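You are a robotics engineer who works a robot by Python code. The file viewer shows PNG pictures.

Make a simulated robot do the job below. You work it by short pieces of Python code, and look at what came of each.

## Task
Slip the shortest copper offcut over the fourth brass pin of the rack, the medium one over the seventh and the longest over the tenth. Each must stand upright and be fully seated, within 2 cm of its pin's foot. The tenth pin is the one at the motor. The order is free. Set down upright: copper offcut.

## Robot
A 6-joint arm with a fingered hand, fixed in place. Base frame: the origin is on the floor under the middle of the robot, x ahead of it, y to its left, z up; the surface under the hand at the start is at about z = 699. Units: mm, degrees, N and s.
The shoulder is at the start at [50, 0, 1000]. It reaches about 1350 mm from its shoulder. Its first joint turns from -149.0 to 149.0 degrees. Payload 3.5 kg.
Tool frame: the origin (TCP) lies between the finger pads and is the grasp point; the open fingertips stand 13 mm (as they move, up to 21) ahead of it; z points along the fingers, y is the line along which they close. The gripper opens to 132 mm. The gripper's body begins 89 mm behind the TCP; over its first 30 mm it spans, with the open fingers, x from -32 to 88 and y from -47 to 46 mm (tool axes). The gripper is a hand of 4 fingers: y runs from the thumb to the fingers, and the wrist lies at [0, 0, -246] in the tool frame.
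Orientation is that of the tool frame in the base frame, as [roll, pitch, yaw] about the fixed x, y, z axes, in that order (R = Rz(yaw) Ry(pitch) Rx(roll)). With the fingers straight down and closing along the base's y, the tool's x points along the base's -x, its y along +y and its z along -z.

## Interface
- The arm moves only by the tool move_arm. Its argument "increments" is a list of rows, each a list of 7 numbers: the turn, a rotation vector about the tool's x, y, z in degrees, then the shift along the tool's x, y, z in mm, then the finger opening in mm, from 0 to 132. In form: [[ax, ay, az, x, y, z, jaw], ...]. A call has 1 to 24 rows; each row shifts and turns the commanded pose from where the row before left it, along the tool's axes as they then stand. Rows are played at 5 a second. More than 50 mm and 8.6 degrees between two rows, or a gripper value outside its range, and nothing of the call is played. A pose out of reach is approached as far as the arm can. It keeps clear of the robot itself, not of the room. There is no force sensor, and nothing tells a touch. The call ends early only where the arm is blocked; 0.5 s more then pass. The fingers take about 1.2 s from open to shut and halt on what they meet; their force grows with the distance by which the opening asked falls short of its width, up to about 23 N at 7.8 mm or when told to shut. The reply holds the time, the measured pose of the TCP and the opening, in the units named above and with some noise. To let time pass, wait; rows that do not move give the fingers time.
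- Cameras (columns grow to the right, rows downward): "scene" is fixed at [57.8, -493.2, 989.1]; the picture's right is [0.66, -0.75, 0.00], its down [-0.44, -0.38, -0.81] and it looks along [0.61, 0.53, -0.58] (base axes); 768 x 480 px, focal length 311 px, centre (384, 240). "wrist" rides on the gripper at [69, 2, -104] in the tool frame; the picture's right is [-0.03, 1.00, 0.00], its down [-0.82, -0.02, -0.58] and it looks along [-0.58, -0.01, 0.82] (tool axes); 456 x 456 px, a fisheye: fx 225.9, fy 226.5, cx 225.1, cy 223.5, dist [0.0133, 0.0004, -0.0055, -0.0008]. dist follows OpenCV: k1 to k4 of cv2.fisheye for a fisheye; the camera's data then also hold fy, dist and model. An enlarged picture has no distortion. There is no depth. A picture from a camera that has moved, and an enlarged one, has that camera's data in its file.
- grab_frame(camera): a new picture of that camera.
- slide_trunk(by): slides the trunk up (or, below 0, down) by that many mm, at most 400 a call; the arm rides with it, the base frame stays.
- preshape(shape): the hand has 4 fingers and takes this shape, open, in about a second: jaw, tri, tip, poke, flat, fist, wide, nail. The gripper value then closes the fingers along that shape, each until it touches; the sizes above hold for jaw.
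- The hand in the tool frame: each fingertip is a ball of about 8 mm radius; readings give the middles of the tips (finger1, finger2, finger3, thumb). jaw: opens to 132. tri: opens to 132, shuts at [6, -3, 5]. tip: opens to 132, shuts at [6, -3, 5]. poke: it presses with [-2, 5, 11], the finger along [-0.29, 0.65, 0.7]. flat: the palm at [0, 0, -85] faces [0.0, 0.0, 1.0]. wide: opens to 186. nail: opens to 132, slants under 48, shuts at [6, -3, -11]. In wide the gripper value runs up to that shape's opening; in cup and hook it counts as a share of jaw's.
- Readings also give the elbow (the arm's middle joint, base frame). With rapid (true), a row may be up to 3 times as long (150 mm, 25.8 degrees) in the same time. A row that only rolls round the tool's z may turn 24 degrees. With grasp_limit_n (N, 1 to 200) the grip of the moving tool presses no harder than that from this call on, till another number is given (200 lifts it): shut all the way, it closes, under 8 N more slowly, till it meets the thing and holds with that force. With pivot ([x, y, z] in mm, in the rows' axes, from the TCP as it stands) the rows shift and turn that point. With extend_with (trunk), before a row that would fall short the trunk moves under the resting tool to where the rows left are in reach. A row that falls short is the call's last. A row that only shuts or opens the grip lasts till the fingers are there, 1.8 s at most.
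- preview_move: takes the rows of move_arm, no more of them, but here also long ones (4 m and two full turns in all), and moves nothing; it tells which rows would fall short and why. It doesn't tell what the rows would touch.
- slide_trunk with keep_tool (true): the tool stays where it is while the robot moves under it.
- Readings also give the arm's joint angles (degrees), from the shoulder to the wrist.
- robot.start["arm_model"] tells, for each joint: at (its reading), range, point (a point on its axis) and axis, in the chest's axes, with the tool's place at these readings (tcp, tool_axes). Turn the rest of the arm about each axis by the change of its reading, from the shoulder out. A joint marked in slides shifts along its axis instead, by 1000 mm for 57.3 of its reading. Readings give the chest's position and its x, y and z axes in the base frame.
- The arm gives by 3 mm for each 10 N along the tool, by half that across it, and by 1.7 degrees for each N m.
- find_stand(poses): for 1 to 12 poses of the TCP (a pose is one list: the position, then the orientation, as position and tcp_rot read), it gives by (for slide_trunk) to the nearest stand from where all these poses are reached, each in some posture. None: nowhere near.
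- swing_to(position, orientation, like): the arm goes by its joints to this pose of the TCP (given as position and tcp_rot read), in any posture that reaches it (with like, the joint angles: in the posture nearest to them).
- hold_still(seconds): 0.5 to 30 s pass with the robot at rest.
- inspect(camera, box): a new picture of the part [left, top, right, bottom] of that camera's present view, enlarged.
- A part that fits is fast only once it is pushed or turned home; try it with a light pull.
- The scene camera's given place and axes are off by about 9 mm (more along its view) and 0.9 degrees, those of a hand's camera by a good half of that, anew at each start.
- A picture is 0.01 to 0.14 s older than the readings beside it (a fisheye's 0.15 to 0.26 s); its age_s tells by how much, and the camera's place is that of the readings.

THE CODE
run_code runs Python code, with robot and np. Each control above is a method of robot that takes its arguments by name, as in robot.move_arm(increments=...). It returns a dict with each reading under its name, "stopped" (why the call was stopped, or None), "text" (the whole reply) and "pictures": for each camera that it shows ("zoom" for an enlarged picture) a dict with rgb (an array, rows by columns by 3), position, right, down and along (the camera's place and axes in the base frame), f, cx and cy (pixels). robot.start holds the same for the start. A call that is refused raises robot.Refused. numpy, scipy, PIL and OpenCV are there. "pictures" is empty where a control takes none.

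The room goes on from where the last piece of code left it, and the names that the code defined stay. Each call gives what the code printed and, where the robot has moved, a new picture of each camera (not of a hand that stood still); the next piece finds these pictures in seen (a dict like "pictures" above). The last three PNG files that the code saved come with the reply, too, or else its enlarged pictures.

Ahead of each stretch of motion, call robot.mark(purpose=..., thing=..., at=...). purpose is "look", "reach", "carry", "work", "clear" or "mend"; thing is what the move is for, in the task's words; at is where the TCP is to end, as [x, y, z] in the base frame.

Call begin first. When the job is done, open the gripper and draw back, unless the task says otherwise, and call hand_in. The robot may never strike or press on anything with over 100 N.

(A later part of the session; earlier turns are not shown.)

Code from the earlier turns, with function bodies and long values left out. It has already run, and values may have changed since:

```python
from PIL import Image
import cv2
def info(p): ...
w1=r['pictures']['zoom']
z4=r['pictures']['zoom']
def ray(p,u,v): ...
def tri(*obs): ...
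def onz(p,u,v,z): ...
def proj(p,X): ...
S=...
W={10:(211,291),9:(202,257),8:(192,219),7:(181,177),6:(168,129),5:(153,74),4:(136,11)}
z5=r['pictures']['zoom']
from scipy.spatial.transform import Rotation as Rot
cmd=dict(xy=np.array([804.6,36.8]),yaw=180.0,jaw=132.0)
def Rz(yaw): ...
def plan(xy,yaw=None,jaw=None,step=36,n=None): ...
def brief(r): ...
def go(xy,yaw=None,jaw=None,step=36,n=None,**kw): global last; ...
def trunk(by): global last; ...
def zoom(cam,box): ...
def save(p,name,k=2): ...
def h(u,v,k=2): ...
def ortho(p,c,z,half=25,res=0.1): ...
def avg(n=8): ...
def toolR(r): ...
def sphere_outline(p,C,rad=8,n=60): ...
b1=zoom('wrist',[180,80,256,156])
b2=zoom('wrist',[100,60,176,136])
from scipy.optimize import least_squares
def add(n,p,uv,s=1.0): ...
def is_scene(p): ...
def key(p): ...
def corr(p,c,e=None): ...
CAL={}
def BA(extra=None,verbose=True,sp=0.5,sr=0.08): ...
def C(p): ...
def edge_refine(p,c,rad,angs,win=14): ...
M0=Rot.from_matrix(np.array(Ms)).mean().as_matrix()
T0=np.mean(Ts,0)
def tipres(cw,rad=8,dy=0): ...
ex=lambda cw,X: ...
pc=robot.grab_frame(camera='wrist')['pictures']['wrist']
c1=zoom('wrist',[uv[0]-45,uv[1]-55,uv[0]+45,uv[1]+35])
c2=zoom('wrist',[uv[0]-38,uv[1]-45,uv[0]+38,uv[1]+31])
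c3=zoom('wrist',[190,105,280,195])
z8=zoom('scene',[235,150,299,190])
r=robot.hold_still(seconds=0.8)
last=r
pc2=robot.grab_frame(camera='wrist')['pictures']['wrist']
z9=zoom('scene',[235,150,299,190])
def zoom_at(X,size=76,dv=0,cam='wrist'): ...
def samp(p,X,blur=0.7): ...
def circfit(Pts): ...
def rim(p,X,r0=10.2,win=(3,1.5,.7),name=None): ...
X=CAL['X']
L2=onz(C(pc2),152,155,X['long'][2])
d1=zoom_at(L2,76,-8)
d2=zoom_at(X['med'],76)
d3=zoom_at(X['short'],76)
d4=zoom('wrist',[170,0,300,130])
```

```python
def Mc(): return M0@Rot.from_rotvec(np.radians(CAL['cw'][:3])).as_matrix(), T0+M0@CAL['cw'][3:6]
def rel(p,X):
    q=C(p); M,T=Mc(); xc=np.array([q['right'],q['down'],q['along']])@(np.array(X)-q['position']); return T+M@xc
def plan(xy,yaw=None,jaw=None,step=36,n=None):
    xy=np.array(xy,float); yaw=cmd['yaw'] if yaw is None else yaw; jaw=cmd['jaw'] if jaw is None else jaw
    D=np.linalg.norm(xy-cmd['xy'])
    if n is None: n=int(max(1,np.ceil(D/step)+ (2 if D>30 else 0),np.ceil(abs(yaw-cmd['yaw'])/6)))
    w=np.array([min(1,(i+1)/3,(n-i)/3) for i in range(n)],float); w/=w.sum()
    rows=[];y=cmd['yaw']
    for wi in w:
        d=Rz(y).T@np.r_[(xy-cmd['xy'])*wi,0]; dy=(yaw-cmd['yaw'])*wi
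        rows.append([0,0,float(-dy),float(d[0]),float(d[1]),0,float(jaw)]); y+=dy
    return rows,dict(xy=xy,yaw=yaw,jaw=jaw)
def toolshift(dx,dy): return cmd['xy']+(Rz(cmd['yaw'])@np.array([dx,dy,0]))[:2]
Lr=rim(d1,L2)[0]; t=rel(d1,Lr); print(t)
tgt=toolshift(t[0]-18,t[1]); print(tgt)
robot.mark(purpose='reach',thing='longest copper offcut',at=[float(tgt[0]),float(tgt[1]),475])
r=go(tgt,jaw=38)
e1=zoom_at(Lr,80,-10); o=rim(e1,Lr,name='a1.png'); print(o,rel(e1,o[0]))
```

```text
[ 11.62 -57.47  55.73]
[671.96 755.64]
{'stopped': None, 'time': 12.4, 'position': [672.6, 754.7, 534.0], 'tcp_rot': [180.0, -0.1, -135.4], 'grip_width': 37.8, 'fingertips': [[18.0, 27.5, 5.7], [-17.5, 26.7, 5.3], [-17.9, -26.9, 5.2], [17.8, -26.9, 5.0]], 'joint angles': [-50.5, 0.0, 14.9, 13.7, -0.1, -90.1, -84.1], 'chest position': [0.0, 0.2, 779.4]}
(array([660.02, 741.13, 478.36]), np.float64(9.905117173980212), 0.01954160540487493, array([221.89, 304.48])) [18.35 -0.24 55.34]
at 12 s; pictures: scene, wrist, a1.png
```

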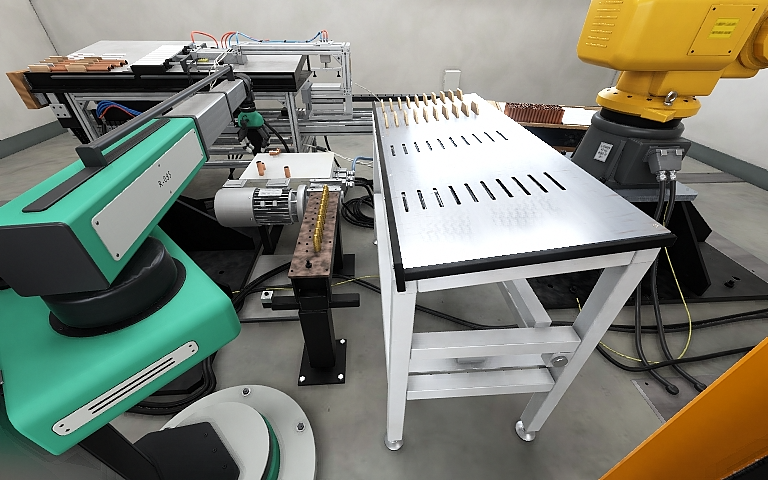

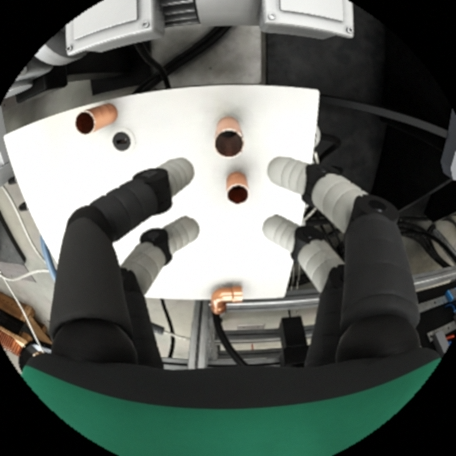

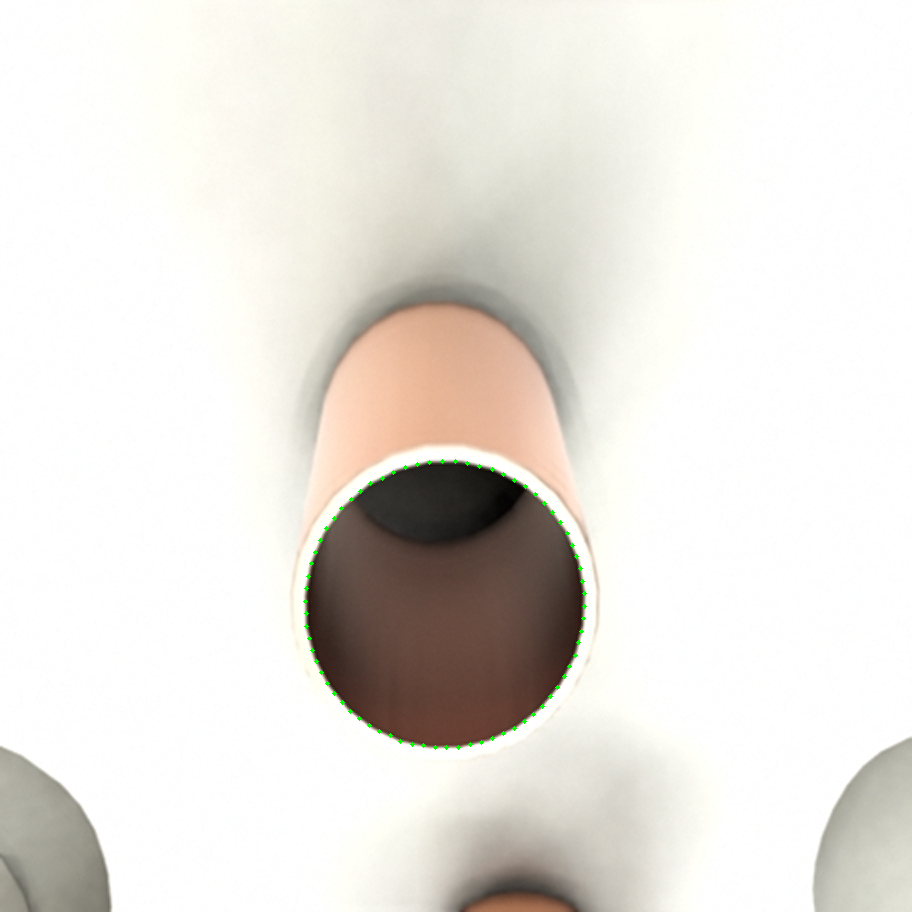

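```python
def unrel(p,t):
    q=C(p); M,T=Mc(); xc=M.T@(np.array(t,float)-T); return q['position']+np.array([q['right'],q['down'],q['along']]).T@xc
def zoom_tool(t,size=76):
    p=robot.grab_frame(camera='wrist')['pictures']['wrist']; return zoom_at(unrel(p,t),size)
def rim_tool(p,t,R0=9.92,name=None):
    # rim centre in the tool frame, depth from the known bore radius
    X=unrel(p,t); cam=C(p)['position']
    for i in range(2):
        o=rim(p,X,r0=R0,name=name); X=cam+(o[0]-cam)*R0/o[1]
    return rel(p,X),o[2]
r=trunk(-59)
e2=zoom_tool([18,0,12],100); print(rim_tool(e2,[18,0,-4],name='a1.png'), rel(e2,rim(e2,unrel(e2,[18,0,-4]))[0]))
```

```text
{'stopped': None, 'time': 13.7, 'position': [673.0, 755.0, 474.5], 'tcp_rot': [-179.9, -0.1, -135.4], 'grip_width': 37.8, 'fingertips': [[18.0, 27.5, 5.7], [-17.5, 26.7, 5.3], [-17.9, -26.9, 5.2], [17.8, -26.9, 5.0]], 'joint angles': [-50.5, 0.0, 14.9, 13.7, -0.1, -90.1, -84.1], 'chest position': [-0.1, -0.8, 720.2]}
(array([18.25,  0.82, -4.46]), 0.018646257761580465) [18.04  0.84 -4.  ]
at 14 s; pictures: scene, wrist, a1.png
```

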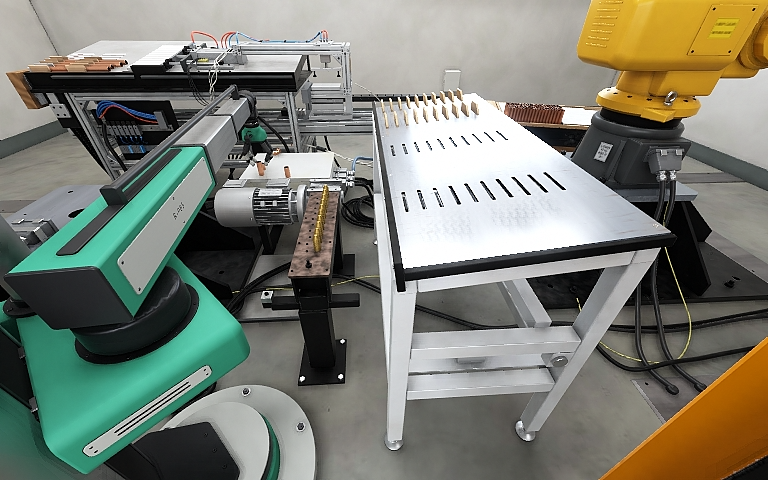

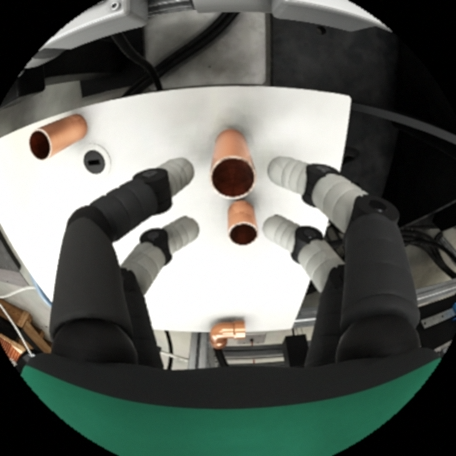

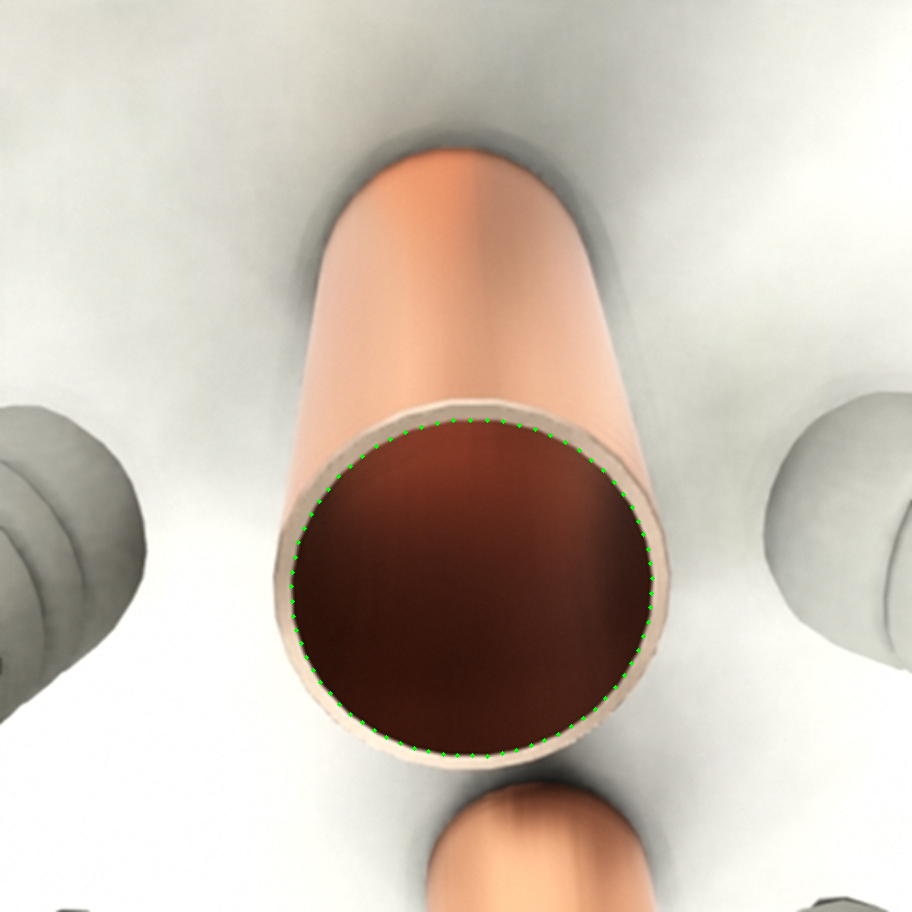

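```python
def raw(rows,**kw):
    global last
    r=robot.move_arm(increments=[[float(x) for x in row] for row in rows],**kw)
    for row in rows: cmd['xy']=toolshift(row[3],row[4]); cmd['jaw']=row[6]
    last=r; brief(r); return r
r=raw([[0,0,0,0.1,0.7,0,28],[0,0,0,0,0,0,23],[0,0,0,0,0,0,18],[0,0,0,0,0,0,18]])
e3=zoom_tool([18,0,12],100); print(rim_tool(e3,[18,0,-4],name='a1.png'))
```

```text
{'stopped': None, 'time': 15.2, 'position': [672.4, 756.0, 474.8], 'tcp_rot': [-179.9, -0.1, -135.4], 'grip_width': 19.6, 'fingertips': [[17.6, 15.8, 4.2], [-18.3, 6.2, 0.2], [-18.2, -6.4, 0.6], [18.1, -16.2, 4.1]], 'joint angles': [-50.6, 0.0, 14.9, 13.7, -0.1, -90.2, -84.1], 'chest position': [-0.2, -0.9, 720.3]}
(array([18.4 ,  0.01, -3.96]), 0.02071817915270735)
at 15 s; pictures: scene, wrist, a1.png
```

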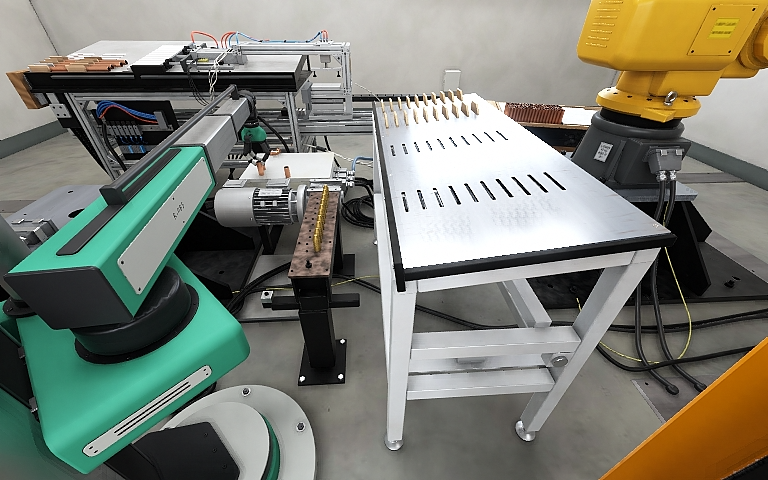

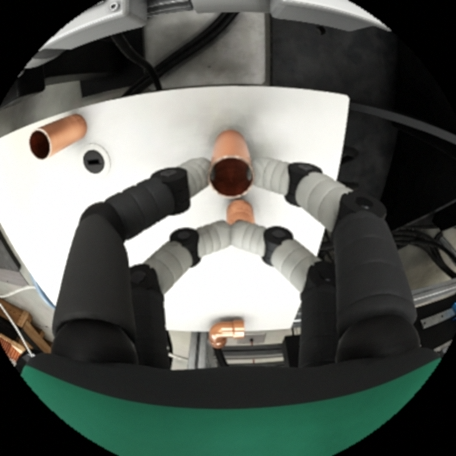

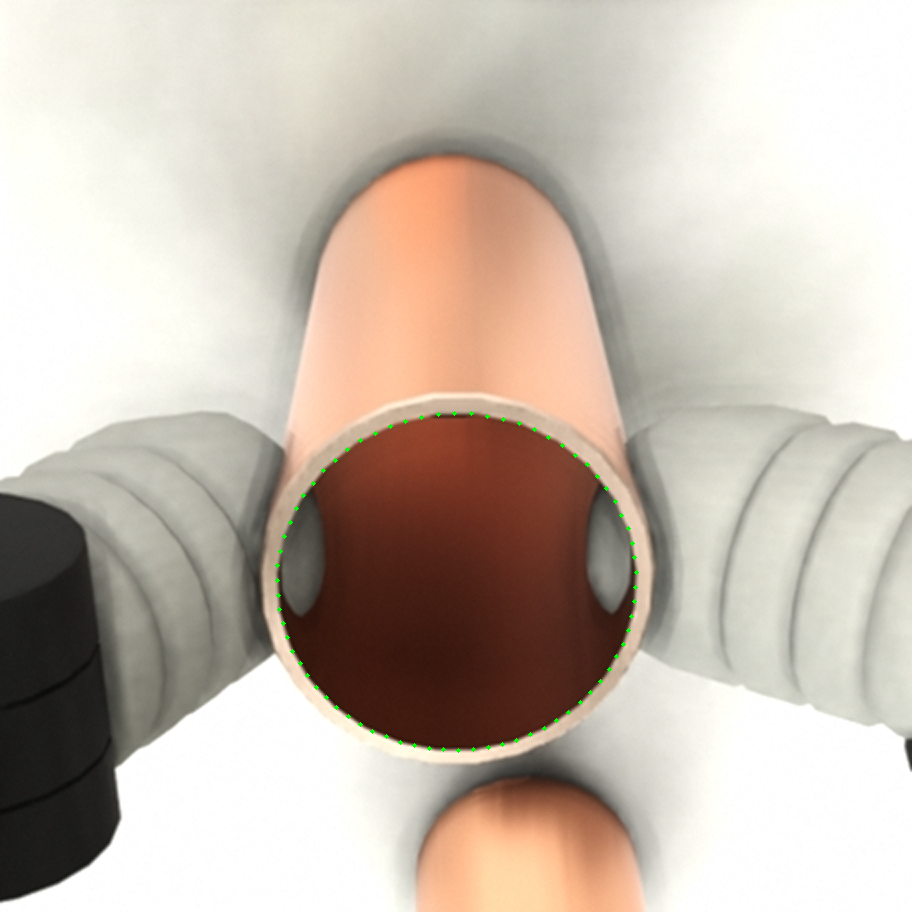

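```python
r=raw([[0,0,0,0,0,0,18],[0,0,0,0,0,0,18]],grasp_limit_n=3)
e4=zoom_tool([18,0,12],100); print(rim_tool(e4,[18,0,-4],name='a1.png'))
```

```text
{'stopped': None, 'time': 16.1, 'position': [672.3, 756.1, 474.8], 'tcp_rot': [180.0, -0.2, -135.4], 'grip_width': 20.5, 'fingertips': [[17.9, 17.5, 4.4], [-17.9, 13.1, 2.9], [-18.3, -12.9, 3.5], [18.3, -16.6, 4.0]], 'joint angles': [-50.6, 0.0, 14.9, 13.7, -0.1, -90.2, -84.0], 'chest position': [-0.2, -0.9, 720.2]}
(array([18.15, -0.04, -3.49]), 0.019109538376248736)
at 16 s; pictures: scene, wrist, a1.png
```

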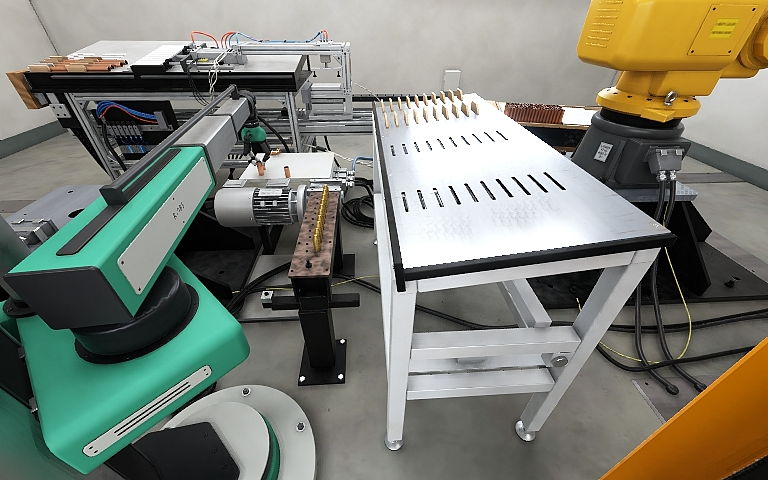

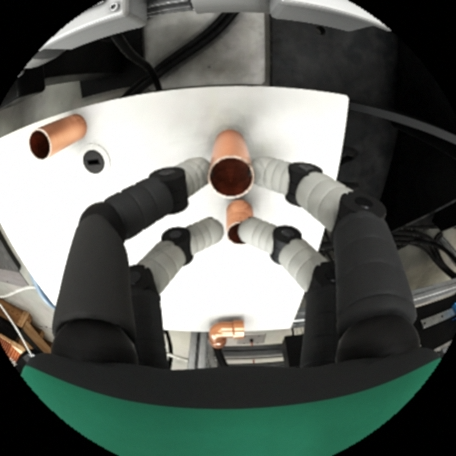

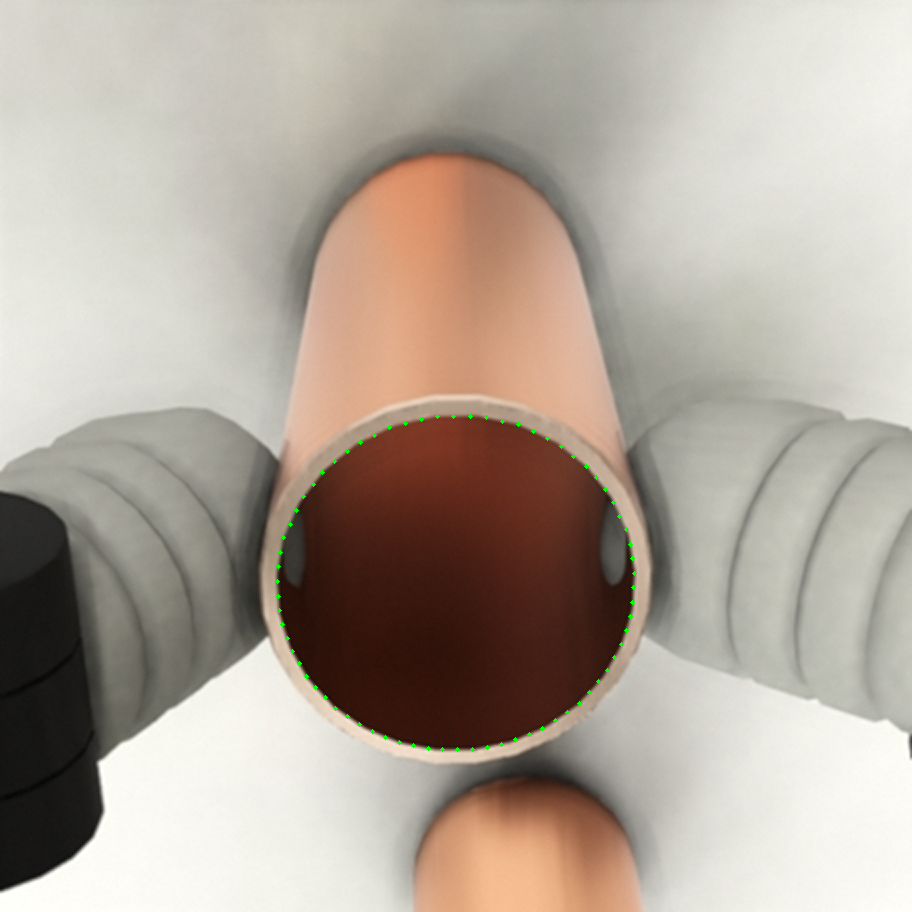

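```python
robot.mark(purpose='carry',thing='longest copper offcut',at=[706,355,494])
r=trunk(88)
e5=zoom_tool([18,0,12],100); print(rim_tool(e5,[18,0,-4],name='a1.png'))
def draw_tube(p,top,bot,name,rad=11):
    im=cv2.resize(np.ascontiguousarray(p['rgb']),None,fx=2,fy=2,interpolation=cv2.INTER_CUBIC);q=C(p)
    for c,col in ((top,(0,255,0)),(bot,(0,0,255))):
        for a in np.linspace(0,2*np.pi,48,endpoint=False):
            uv=proj(q,unrel(p,np.array(c)+rad*np.array([np.cos(a),np.sin(a),0])))*2+.5
            cv2.circle(im,(int(round(uv[0])),int(round(uv[1]))),2,col,-1)
    if name: Image.fromarray(im).save(name)
    return im
def bottom_fit(p,b,rad=11,amax=70):
    # outer lower edge on the camera's side: circle of known radius at tool height b[2]
    q=C(p);c=np.array(b[:2],float)
    M,T=Mc();Q=np.array([q['right'],q['down'],q['along']]).T@M.T
    for w in (3,1.2,.6):
        a=np.radians(np.linspace(-amax,amax,41));t=np.arange(rad-w,rad+w,.02)
        G=np.stack([c[0]+np.cos(a)[:,None]*t,c[1]+np.sin(a)[:,None]*t,np.full((len(a),len(t)),b[2])],-1)
        I,_,_=samp(q,(G-T)@Q.T+q['position']); gr=np.linalg.norm(np.gradient(cv2.GaussianBlur(I,(9,1),2),axis=1),axis=2)
        Pts=G[np.arange(len(a)),gr.argmax(1),:2]
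        s=least_squares(lambda x:np.linalg.norm(Pts-x,axis=1)-rad,c,loss='cauchy',f_scale=.1);c=s.x
    return np.r_[c,b[2]],float(np.median(np.abs(s.fun)))
for nm,p in (('open',e2),('shut',e3),('3N',e4),('lifted',e5)):
    t=rim_tool(p,[18,0,-4])[0]; b=bottom_fit(p,t+[0,0,61.5]); print(nm,t,b,b[0]-t)
draw_tube(e5,t,b[0],'a1.png');
```

```text
{'stopped': None, 'time': 17.6, 'position': [672.1, 756.5, 561.2], 'tcp_rot': [180.0, -0.1, -135.4], 'grip_width': 20.5, 'fingertips': [[17.9, 17.5, 4.4], [-18.4, 14.4, 2.9], [-18.3, -12.9, 3.5], [18.3, -17.3, 4.8]], 'joint angles': [-50.5, 0.0, 14.9, 13.7, -0.1, -90.1, -84.1], 'chest position': [-1.0, 0.7, 806.8]}
(array([18.41, -0.2 , -2.38]), 0.029437703835924367)
open [18.25  0.82 -4.46] (array([17.54,  1.04, 57.04]), 0.03762957444491022) [-0.71  0.21 61.5 ]
shut [18.4   0.01 -3.96] (array([16.9 ,  0.71, 57.54]), 0.03433916252989455) [-1.5  0.7 61.5]
3N [18.15 -0.04 -3.49] (array([16.96,  0.36, 58.01]), 0.03552529425533102) [-1.2  0.4 61.5]
lifted [18.41 -0.2  -2.38] (array([16.92,  0.68, 59.12]), 0.019703363243667837) [-1.48  0.88 61.5 ]
at 18 s; pictures: scene, wrist, a1.png
```

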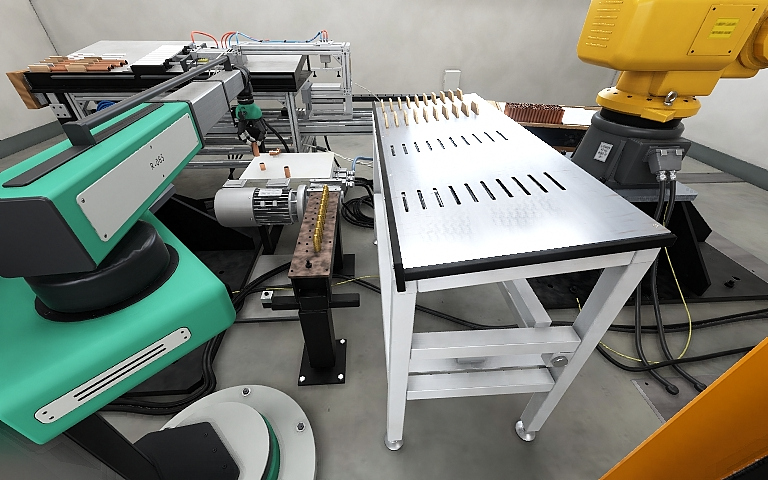

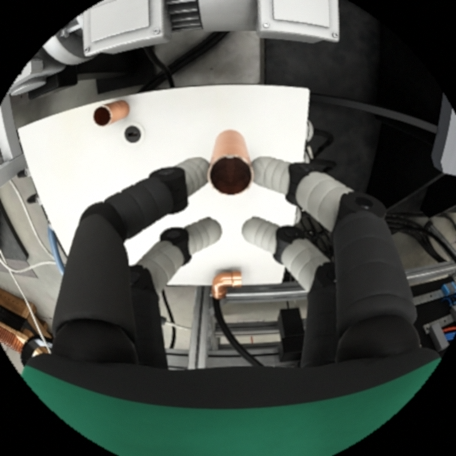

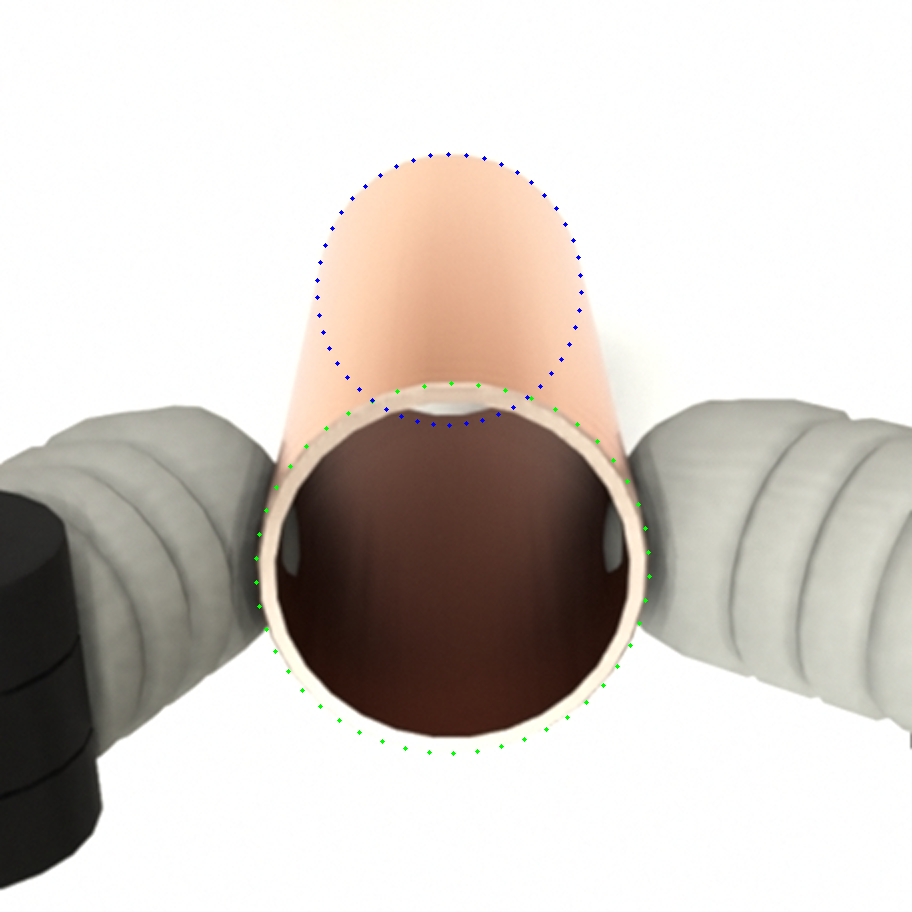

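```python
def inhand(L,t0=(18,0,-3),name='a1.png'):
    p=zoom_tool([18,0,12],100); t=rim_tool(p,t0)[0]; b=bottom_fit(p,t+[0,0,L]); print('top',t,'bottom',b,'lean',b[0]-t); draw_tube(p,t,b[0],name); return p,t,b[0]
import time
p,t,b=inhand(61.5); time.sleep(1.0); p,t,b=inhand(61.5)
print(robot.preview_move(increments=plan([705.5,355.5],225)[0])['text'])
```

```text
top [18.41 -0.2  -2.38] bottom (array([16.89,  0.67, 59.12]), 0.03342736964003734) lean [-1.52  0.88 61.5 ]
top [18.41 -0.2  -2.38] bottom (array([16.95,  0.67, 59.12]), 0.01910754345122534) lean [-1.46  0.88 61.5 ]
every row is in reach
fingertips at the last pose, as now bent (base frame): [[682.0, 354.0, 558.0], [709.0, 378.0, 559.0], [728.0, 359.0, 559.0], [706.0, 330.0, 557.0]]
at 18 s; pictures: scene, wrist, a1.png
```

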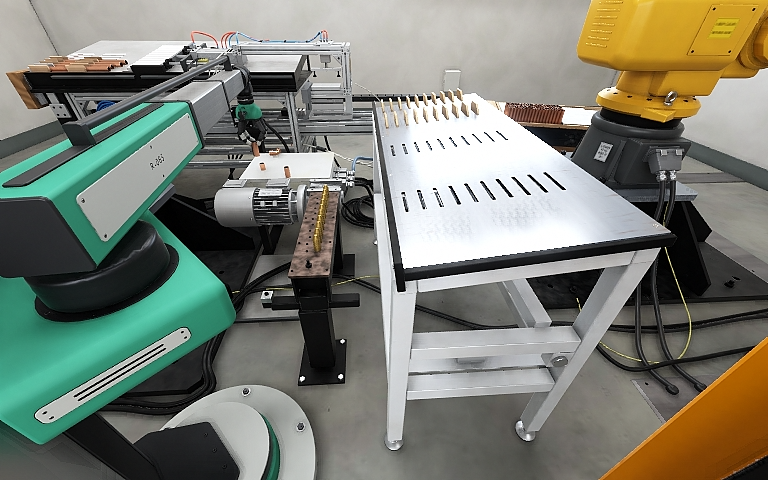

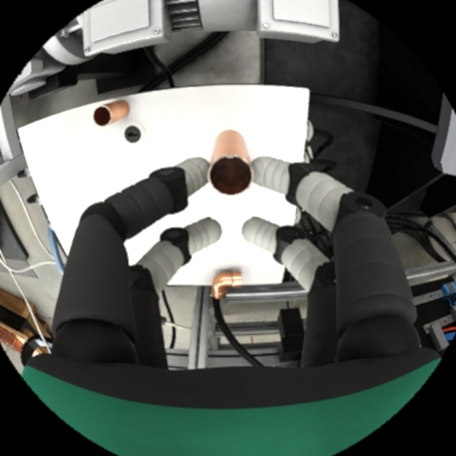

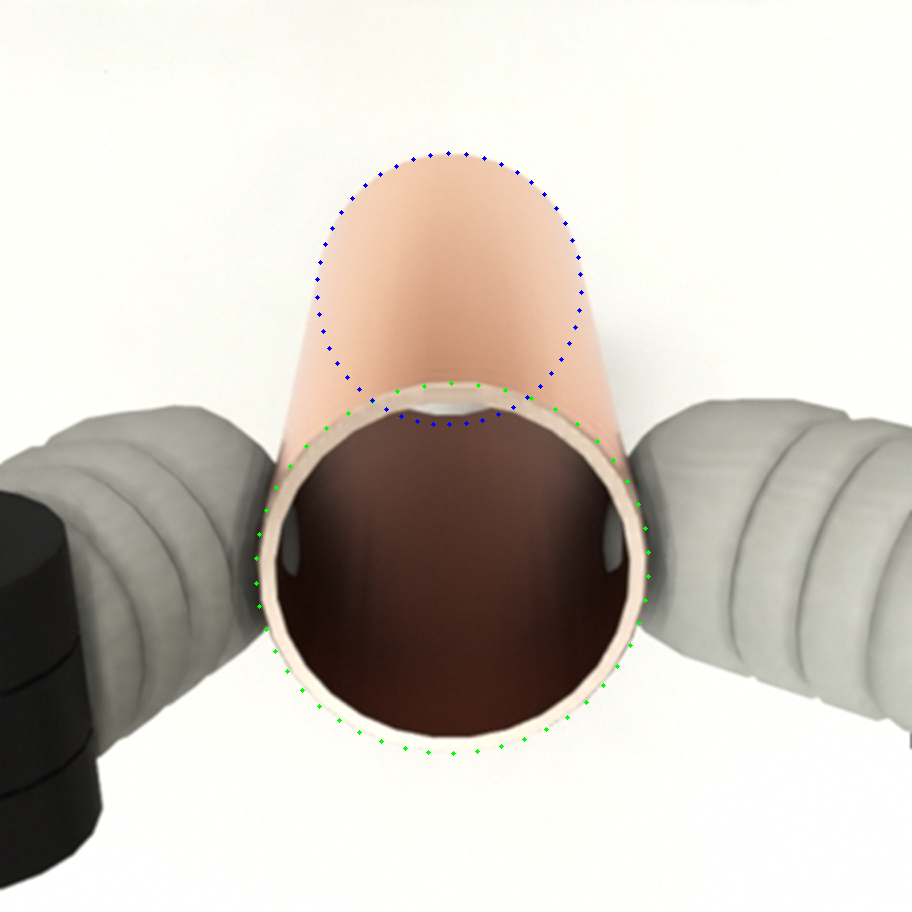

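```python
r=go([704.5,355.5],225,step=32,grasp_limit_n=5)
p,t,b=inhand(61.5)
f1=zoom('wrist',[170,20,290,140]); save(f1,'a2.png')
g1=zoom_at([693,342,490],40,cam='scene'); Image.fromarray(g1['rgb']).save('a3.png')
```

```text
{'stopped': None, 'time': 21.1, 'position': [705.6, 355.1, 561.9], 'tcp_rot': [-180.0, 0.0, -134.9], 'grip_width': 17.7, 'fingertips': [[17.9, 17.9, 4.7], [-18.1, 15.6, 5.0], [-17.9, -17.2, 5.2], [17.3, -17.0, 6.0]], 'joint angles': [-28.4, 0.0, 8.1, 7.1, 0.0, -90.0, -106.7], 'chest position': [-1.0, 0.7, 807.0]}
top [18.5   0.36 -1.17] bottom (array([20.73,  0.48, 60.33]), 0.14421863782230915) lean [ 2.23  0.12 61.5 ]
at 21 s; pictures: scene, wrist, a1.png, a2.png, a3.png
```

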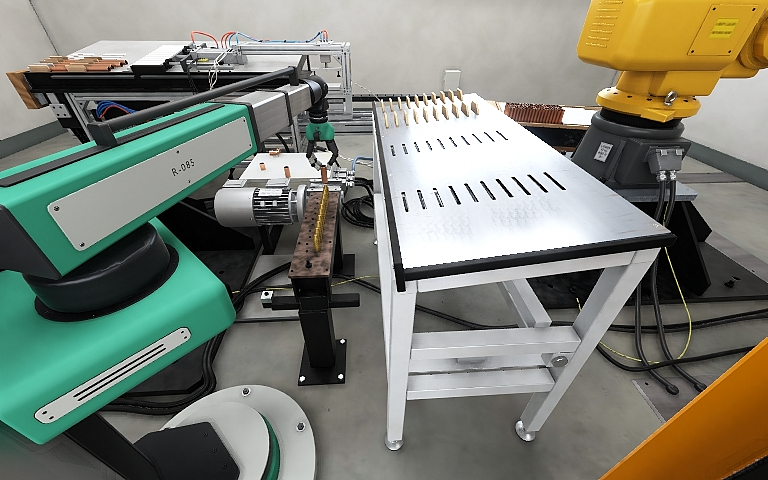

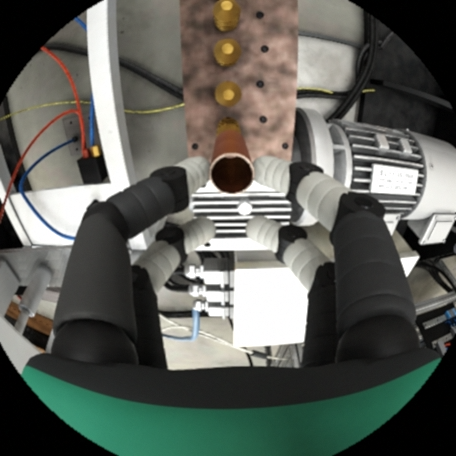

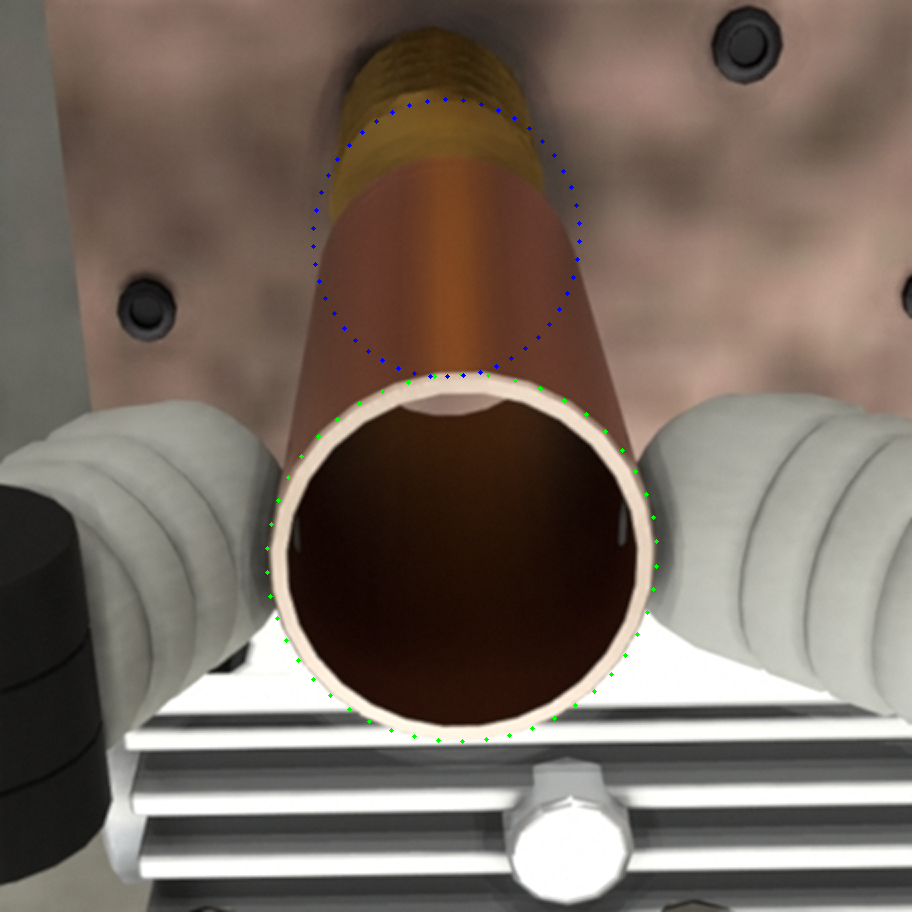

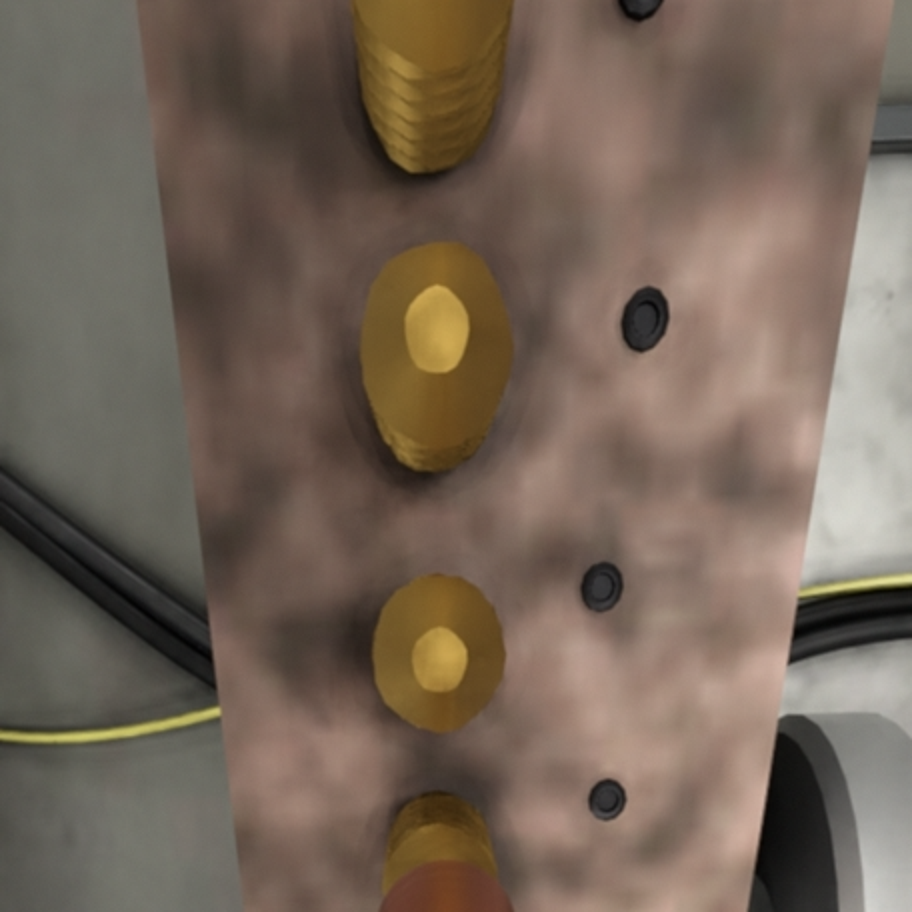

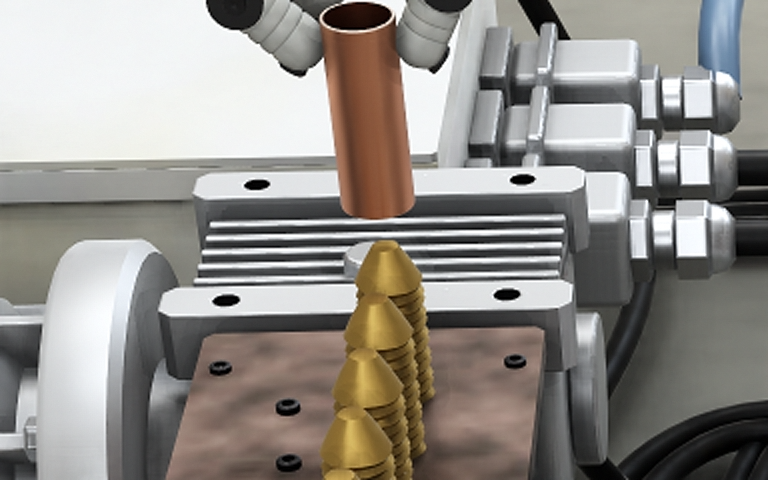

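```python
def disc(p,X,r0=4.0,win=(2.5,1.0,.5)):
    q=C(p);c=np.array(X[:2],float);z=X[2];r=r0
    for w in win:
        a=np.linspace(0,2*np.pi,48,endpoint=False);t=np.arange(max(.3,r-w),r+w,.02)
        G=np.stack([c[0]+np.cos(a)[:,None]*t,c[1]+np.sin(a)[:,None]*t,np.full((48,len(t)),z)],-1)
        I,_,_=samp(q,G); I=I[...,1]; gr=-np.gradient(cv2.GaussianBlur(I,(9,1),2),axis=1)
        x,f=circfit(G[np.arange(48),gr.argmax(1),:2]); c=x[:2]; r=x[2]
    return np.r_[c,z],r,float(np.median(np.abs(f)))
def pins(ks):
    out={}
    for k in ks:
        X=CAL['X'][f'p{k}'].copy(); X[2]=488.2; p=zoom_at(X,76); o=disc(p,X); out[k]=rel(p,o[0]); print(k,o,out[k])
    return out
PT=pins([9,8,7])
def bottom_fit(p,b,rad=11,amax=70,wins=(1.5,.8,.5)):
    q=C(p);c=np.array(b[:2],float)
    M,T=Mc();Q=np.array([q['right'],q['down'],q['along']]).T@M.T
    for w in wins:
        a=np.radians(np.linspace(-amax,amax,41));t=np.arange(rad-w,rad+w,.02)
        G=np.stack([c[0]+np.cos(a)[:,None]*t,c[1]+np.sin(a)[:,None]*t,np.full((len(a),len(t)),b[2])],-1)
        I,_,_=samp(q,(G-T)@Q.T+q['position']); gr=np.linalg.norm(np.gradient(cv2.GaussianBlur(I,(9,1),2),axis=1),axis=2)
        Pts=G[np.arange(len(a)),gr.argmax(1),:2]
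        s=least_squares(lambda x:np.linalg.norm(Pts-x,axis=1)-rad,c,loss='cauchy',f_scale=.1);c=s.x
    return np.r_[c,b[2]],float(np.median(np.abs(s.fun)))
def inhand(L,t0=(18,0,-3),name='a1.png',lean=(-1,0.4)):
    p=zoom_tool([18,0,12],100); t=rim_tool(p,t0)[0]; b=bottom_fit(p,t+[*lean,L]); print('top',t,'bottom',b,'lean',b[0]-t); draw_tube(p,t,b[0],name); return p,t,b[0]
p,t,b=inhand(61.5)
print('pin10 by extrapolation',PT[9]+(PT[9]-PT[7])/2, np.linalg.norm(PT[9]-PT[7])/2)
```

```text
9 (array([666.43, 317.3 , 488.2 ]), np.float64(3.9987782439283888), 0.06845142052256414) [51.99  0.05 73.81]
8 (array([641.65, 292.35, 488.2 ]), np.float64(4.005726671394804), 0.06000382932799697) [87.15 -0.03 73.8 ]
7 (array([616.82, 267.46, 488.2 ]), np.float64(4.0049403994173245), 0.06039081828714421) [122.32  -0.04  73.79]
top [18.5   0.36 -1.17] bottom (array([16.55,  0.57, 60.33]), 0.020173712999094207) lean [-1.95  0.21 61.5 ]
pin10 by extrapolation [16.83  0.1  73.82] 35.1635835420557
at 21 s; pictures: a1.png
```

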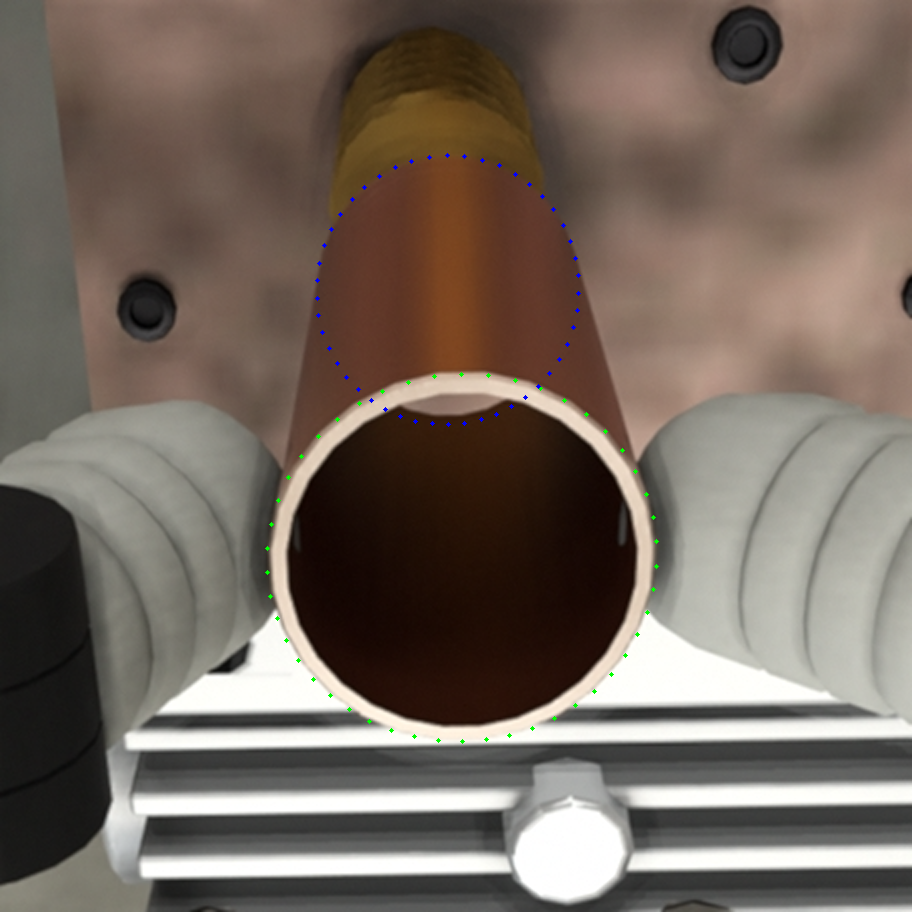

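```python
q=C(z4); Xp=tri((q,*S[4]),(C(w1),*W[4]))[0]
p1=CAL['X']['p4']-3*(CAL['X']['p10']-CAL['X']['p4'])/6; o,d=ray(q,357,419); s_=((p1-o)[:2]@d[:2])/(d[:2]@d[:2]); print('pin 1 foot',o+s_*d,p1)
o,d=ray(q,350,355); s_=((p1-o)[:2]@d[:2])/(d[:2]@d[:2]); print('pin 1 shoulder',o+s_*d)
r=raw([[0,0,0,-1.1,0,0,18]])
r=trunk(-34)
p,t,b=inhand(61.5,t0=(18,0,-2))
PT=pins([9,8]); print('pin10',2*PT[9]-PT[8])
g1=zoom_at([693,342,480],40,cam='scene'); Image.fromarray(g1['rgb']).save('a3.png')
```

```text
pin 1 foot [469.54 119.07 434.94] [469.91 118.83 487.75]
pin 1 shoulder [470.57 118.39 473.31]
{'stopped': None, 'time': 21.7, 'position': [706.9, 356.1, 561.7], 'tcp_rot': [-180.0, 0.0, -134.9], 'grip_width': 17.7, 'fingertips': [[17.9, 17.9, 4.7], [-18.1, 15.6, 5.0], [-17.9, -17.2, 5.2], [17.3, -17.0, 6.0]], 'joint angles': [-28.5, 0.0, 8.1, 7.1, 0.0, -90.0, -106.6], 'chest position': [-1.0, 0.7, 807.0]}
{'stopped': None, 'time': 22.7, 'position': [704.7, 355.9, 528.4], 'tcp_rot': [-180.0, 0.0, -134.9], 'grip_width': 17.7, 'fingertips': [[17.9, 17.9, 4.7], [-18.1, 15.6, 5.0], [-17.9, -17.2, 5.2], [17.3, -17.0, 6.0]], 'joint angles': [-28.5, 0.0, 8.1, 7.1, 0.0, -90.0, -106.6], 'chest position': [0.5, -0.1, 775.6]}
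top [18.27  0.38 -0.82] bottom (array([17.28,  0.57, 60.68]), 0.04524177789925865) lean [-0.99  0.18 61.5 ]
9 (array([666.77, 318.87, 488.2 ]), np.float64(4.037930213384662), 0.07495398823332167) [52.9   0.09 41.31]
8 (array([641.65, 293.66, 488.2 ]), np.float64(4.044860131085328), 0.060840686411397504) [88.48  0.04 41.3 ]
pin10 [17.31  0.14 41.32]
at 23 s; pictures: scene, wrist, a1.png, a3.png
```

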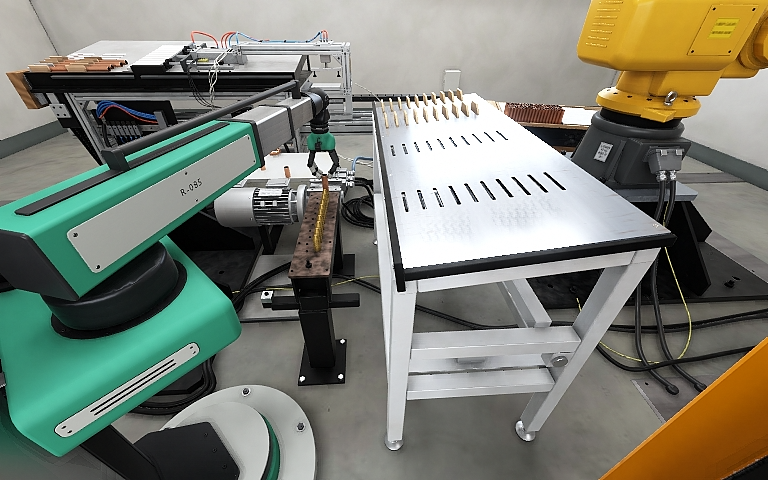

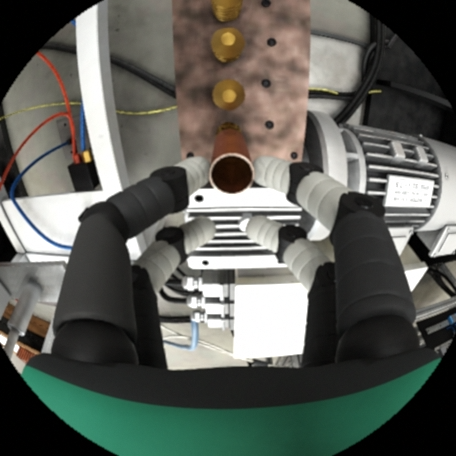

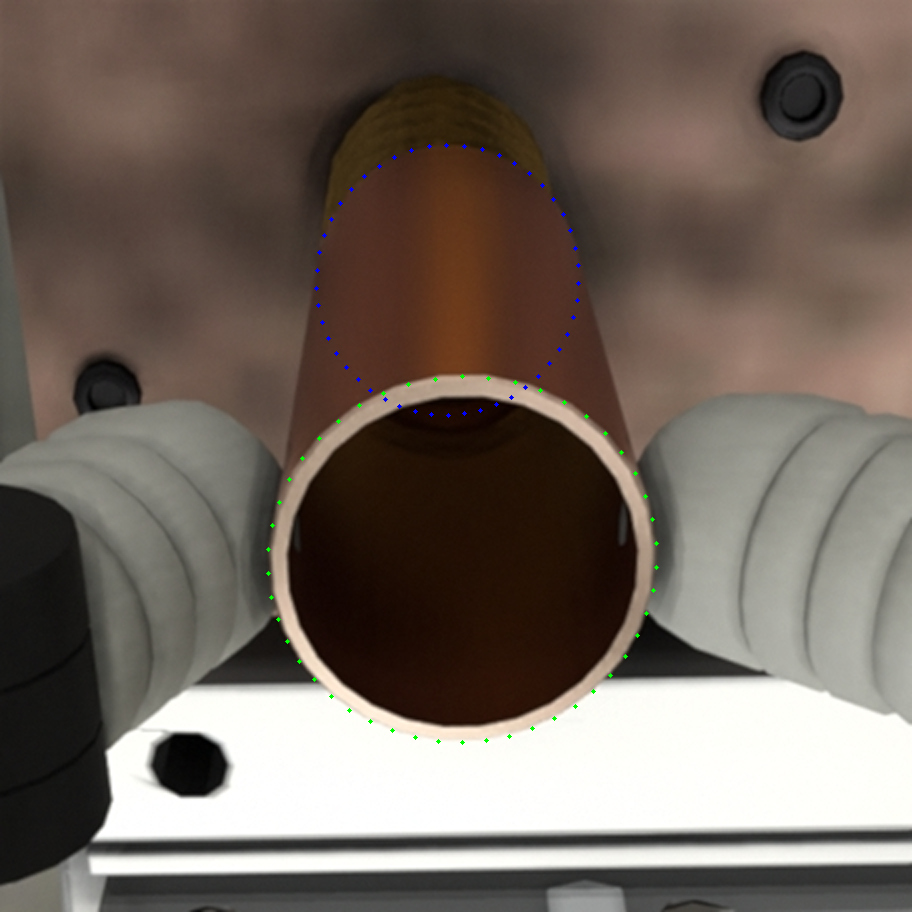

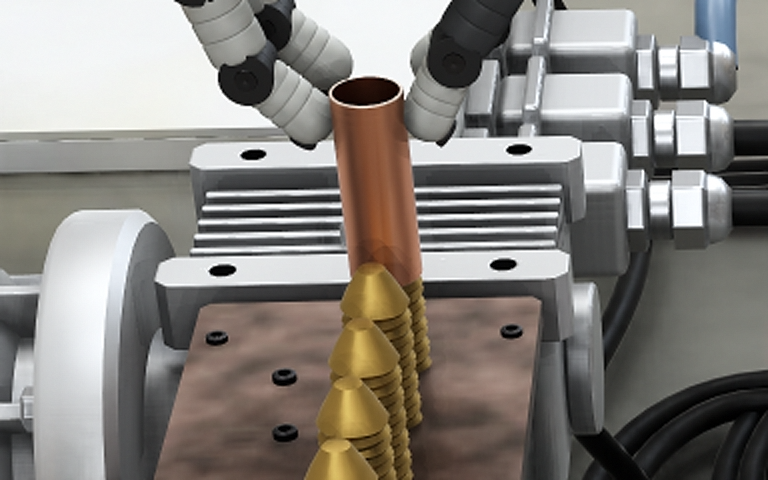

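```python
r=trunk(-32)
p,t,b=inhand(61.5,t0=(18,0,-2))
g1=zoom_at([693,342,470],40,cam='scene'); Image.fromarray(g1['rgb']).save('a3.png')
def pins_tool(guesses,pitch=35.15):
    out=[]
    for g in guesses:
        p=zoom_tool(g,90); o=disc(p,unrel(p,g)); out.append(rel(p,o[0]))
    T=Mc()[1]; k=pitch*(len(out)-1)/np.linalg.norm(out[-1]-out[0]); out=[T+(o-T)*k for o in out]; print('pins',np.array(out),'scale',k); return out
PT=pins_tool([[53,0,7.7],[88.2,0,7.7]])
```

```text
{'stopped': None, 'time': 23.8, 'position': [705.4, 355.6, 496.7], 'tcp_rot': [-180.0, 0.0, -134.9], 'grip_width': 17.6, 'fingertips': [[17.9, 17.9, 4.7], [-18.1, 15.6, 5.0], [-17.9, -17.2, 5.2], [17.3, -17.0, 6.0]], 'joint angles': [-28.5, 0.0, 8.1, 7.1, 0.0, -90.0, -106.6], 'chest position': [0.1, -0.9, 742.9]}
top [18.25  0.4  -1.49] bottom (array([17.94,  0.57, 60.01]), 0.037452534219735156) lean [-0.31  0.17 61.5 ]
pins [[52.82  0.06  7.79]
 [87.97  0.05  7.79]] scale 1.0008453184252837
at 24 s; pictures: scene, wrist, a1.png, a3.png
```

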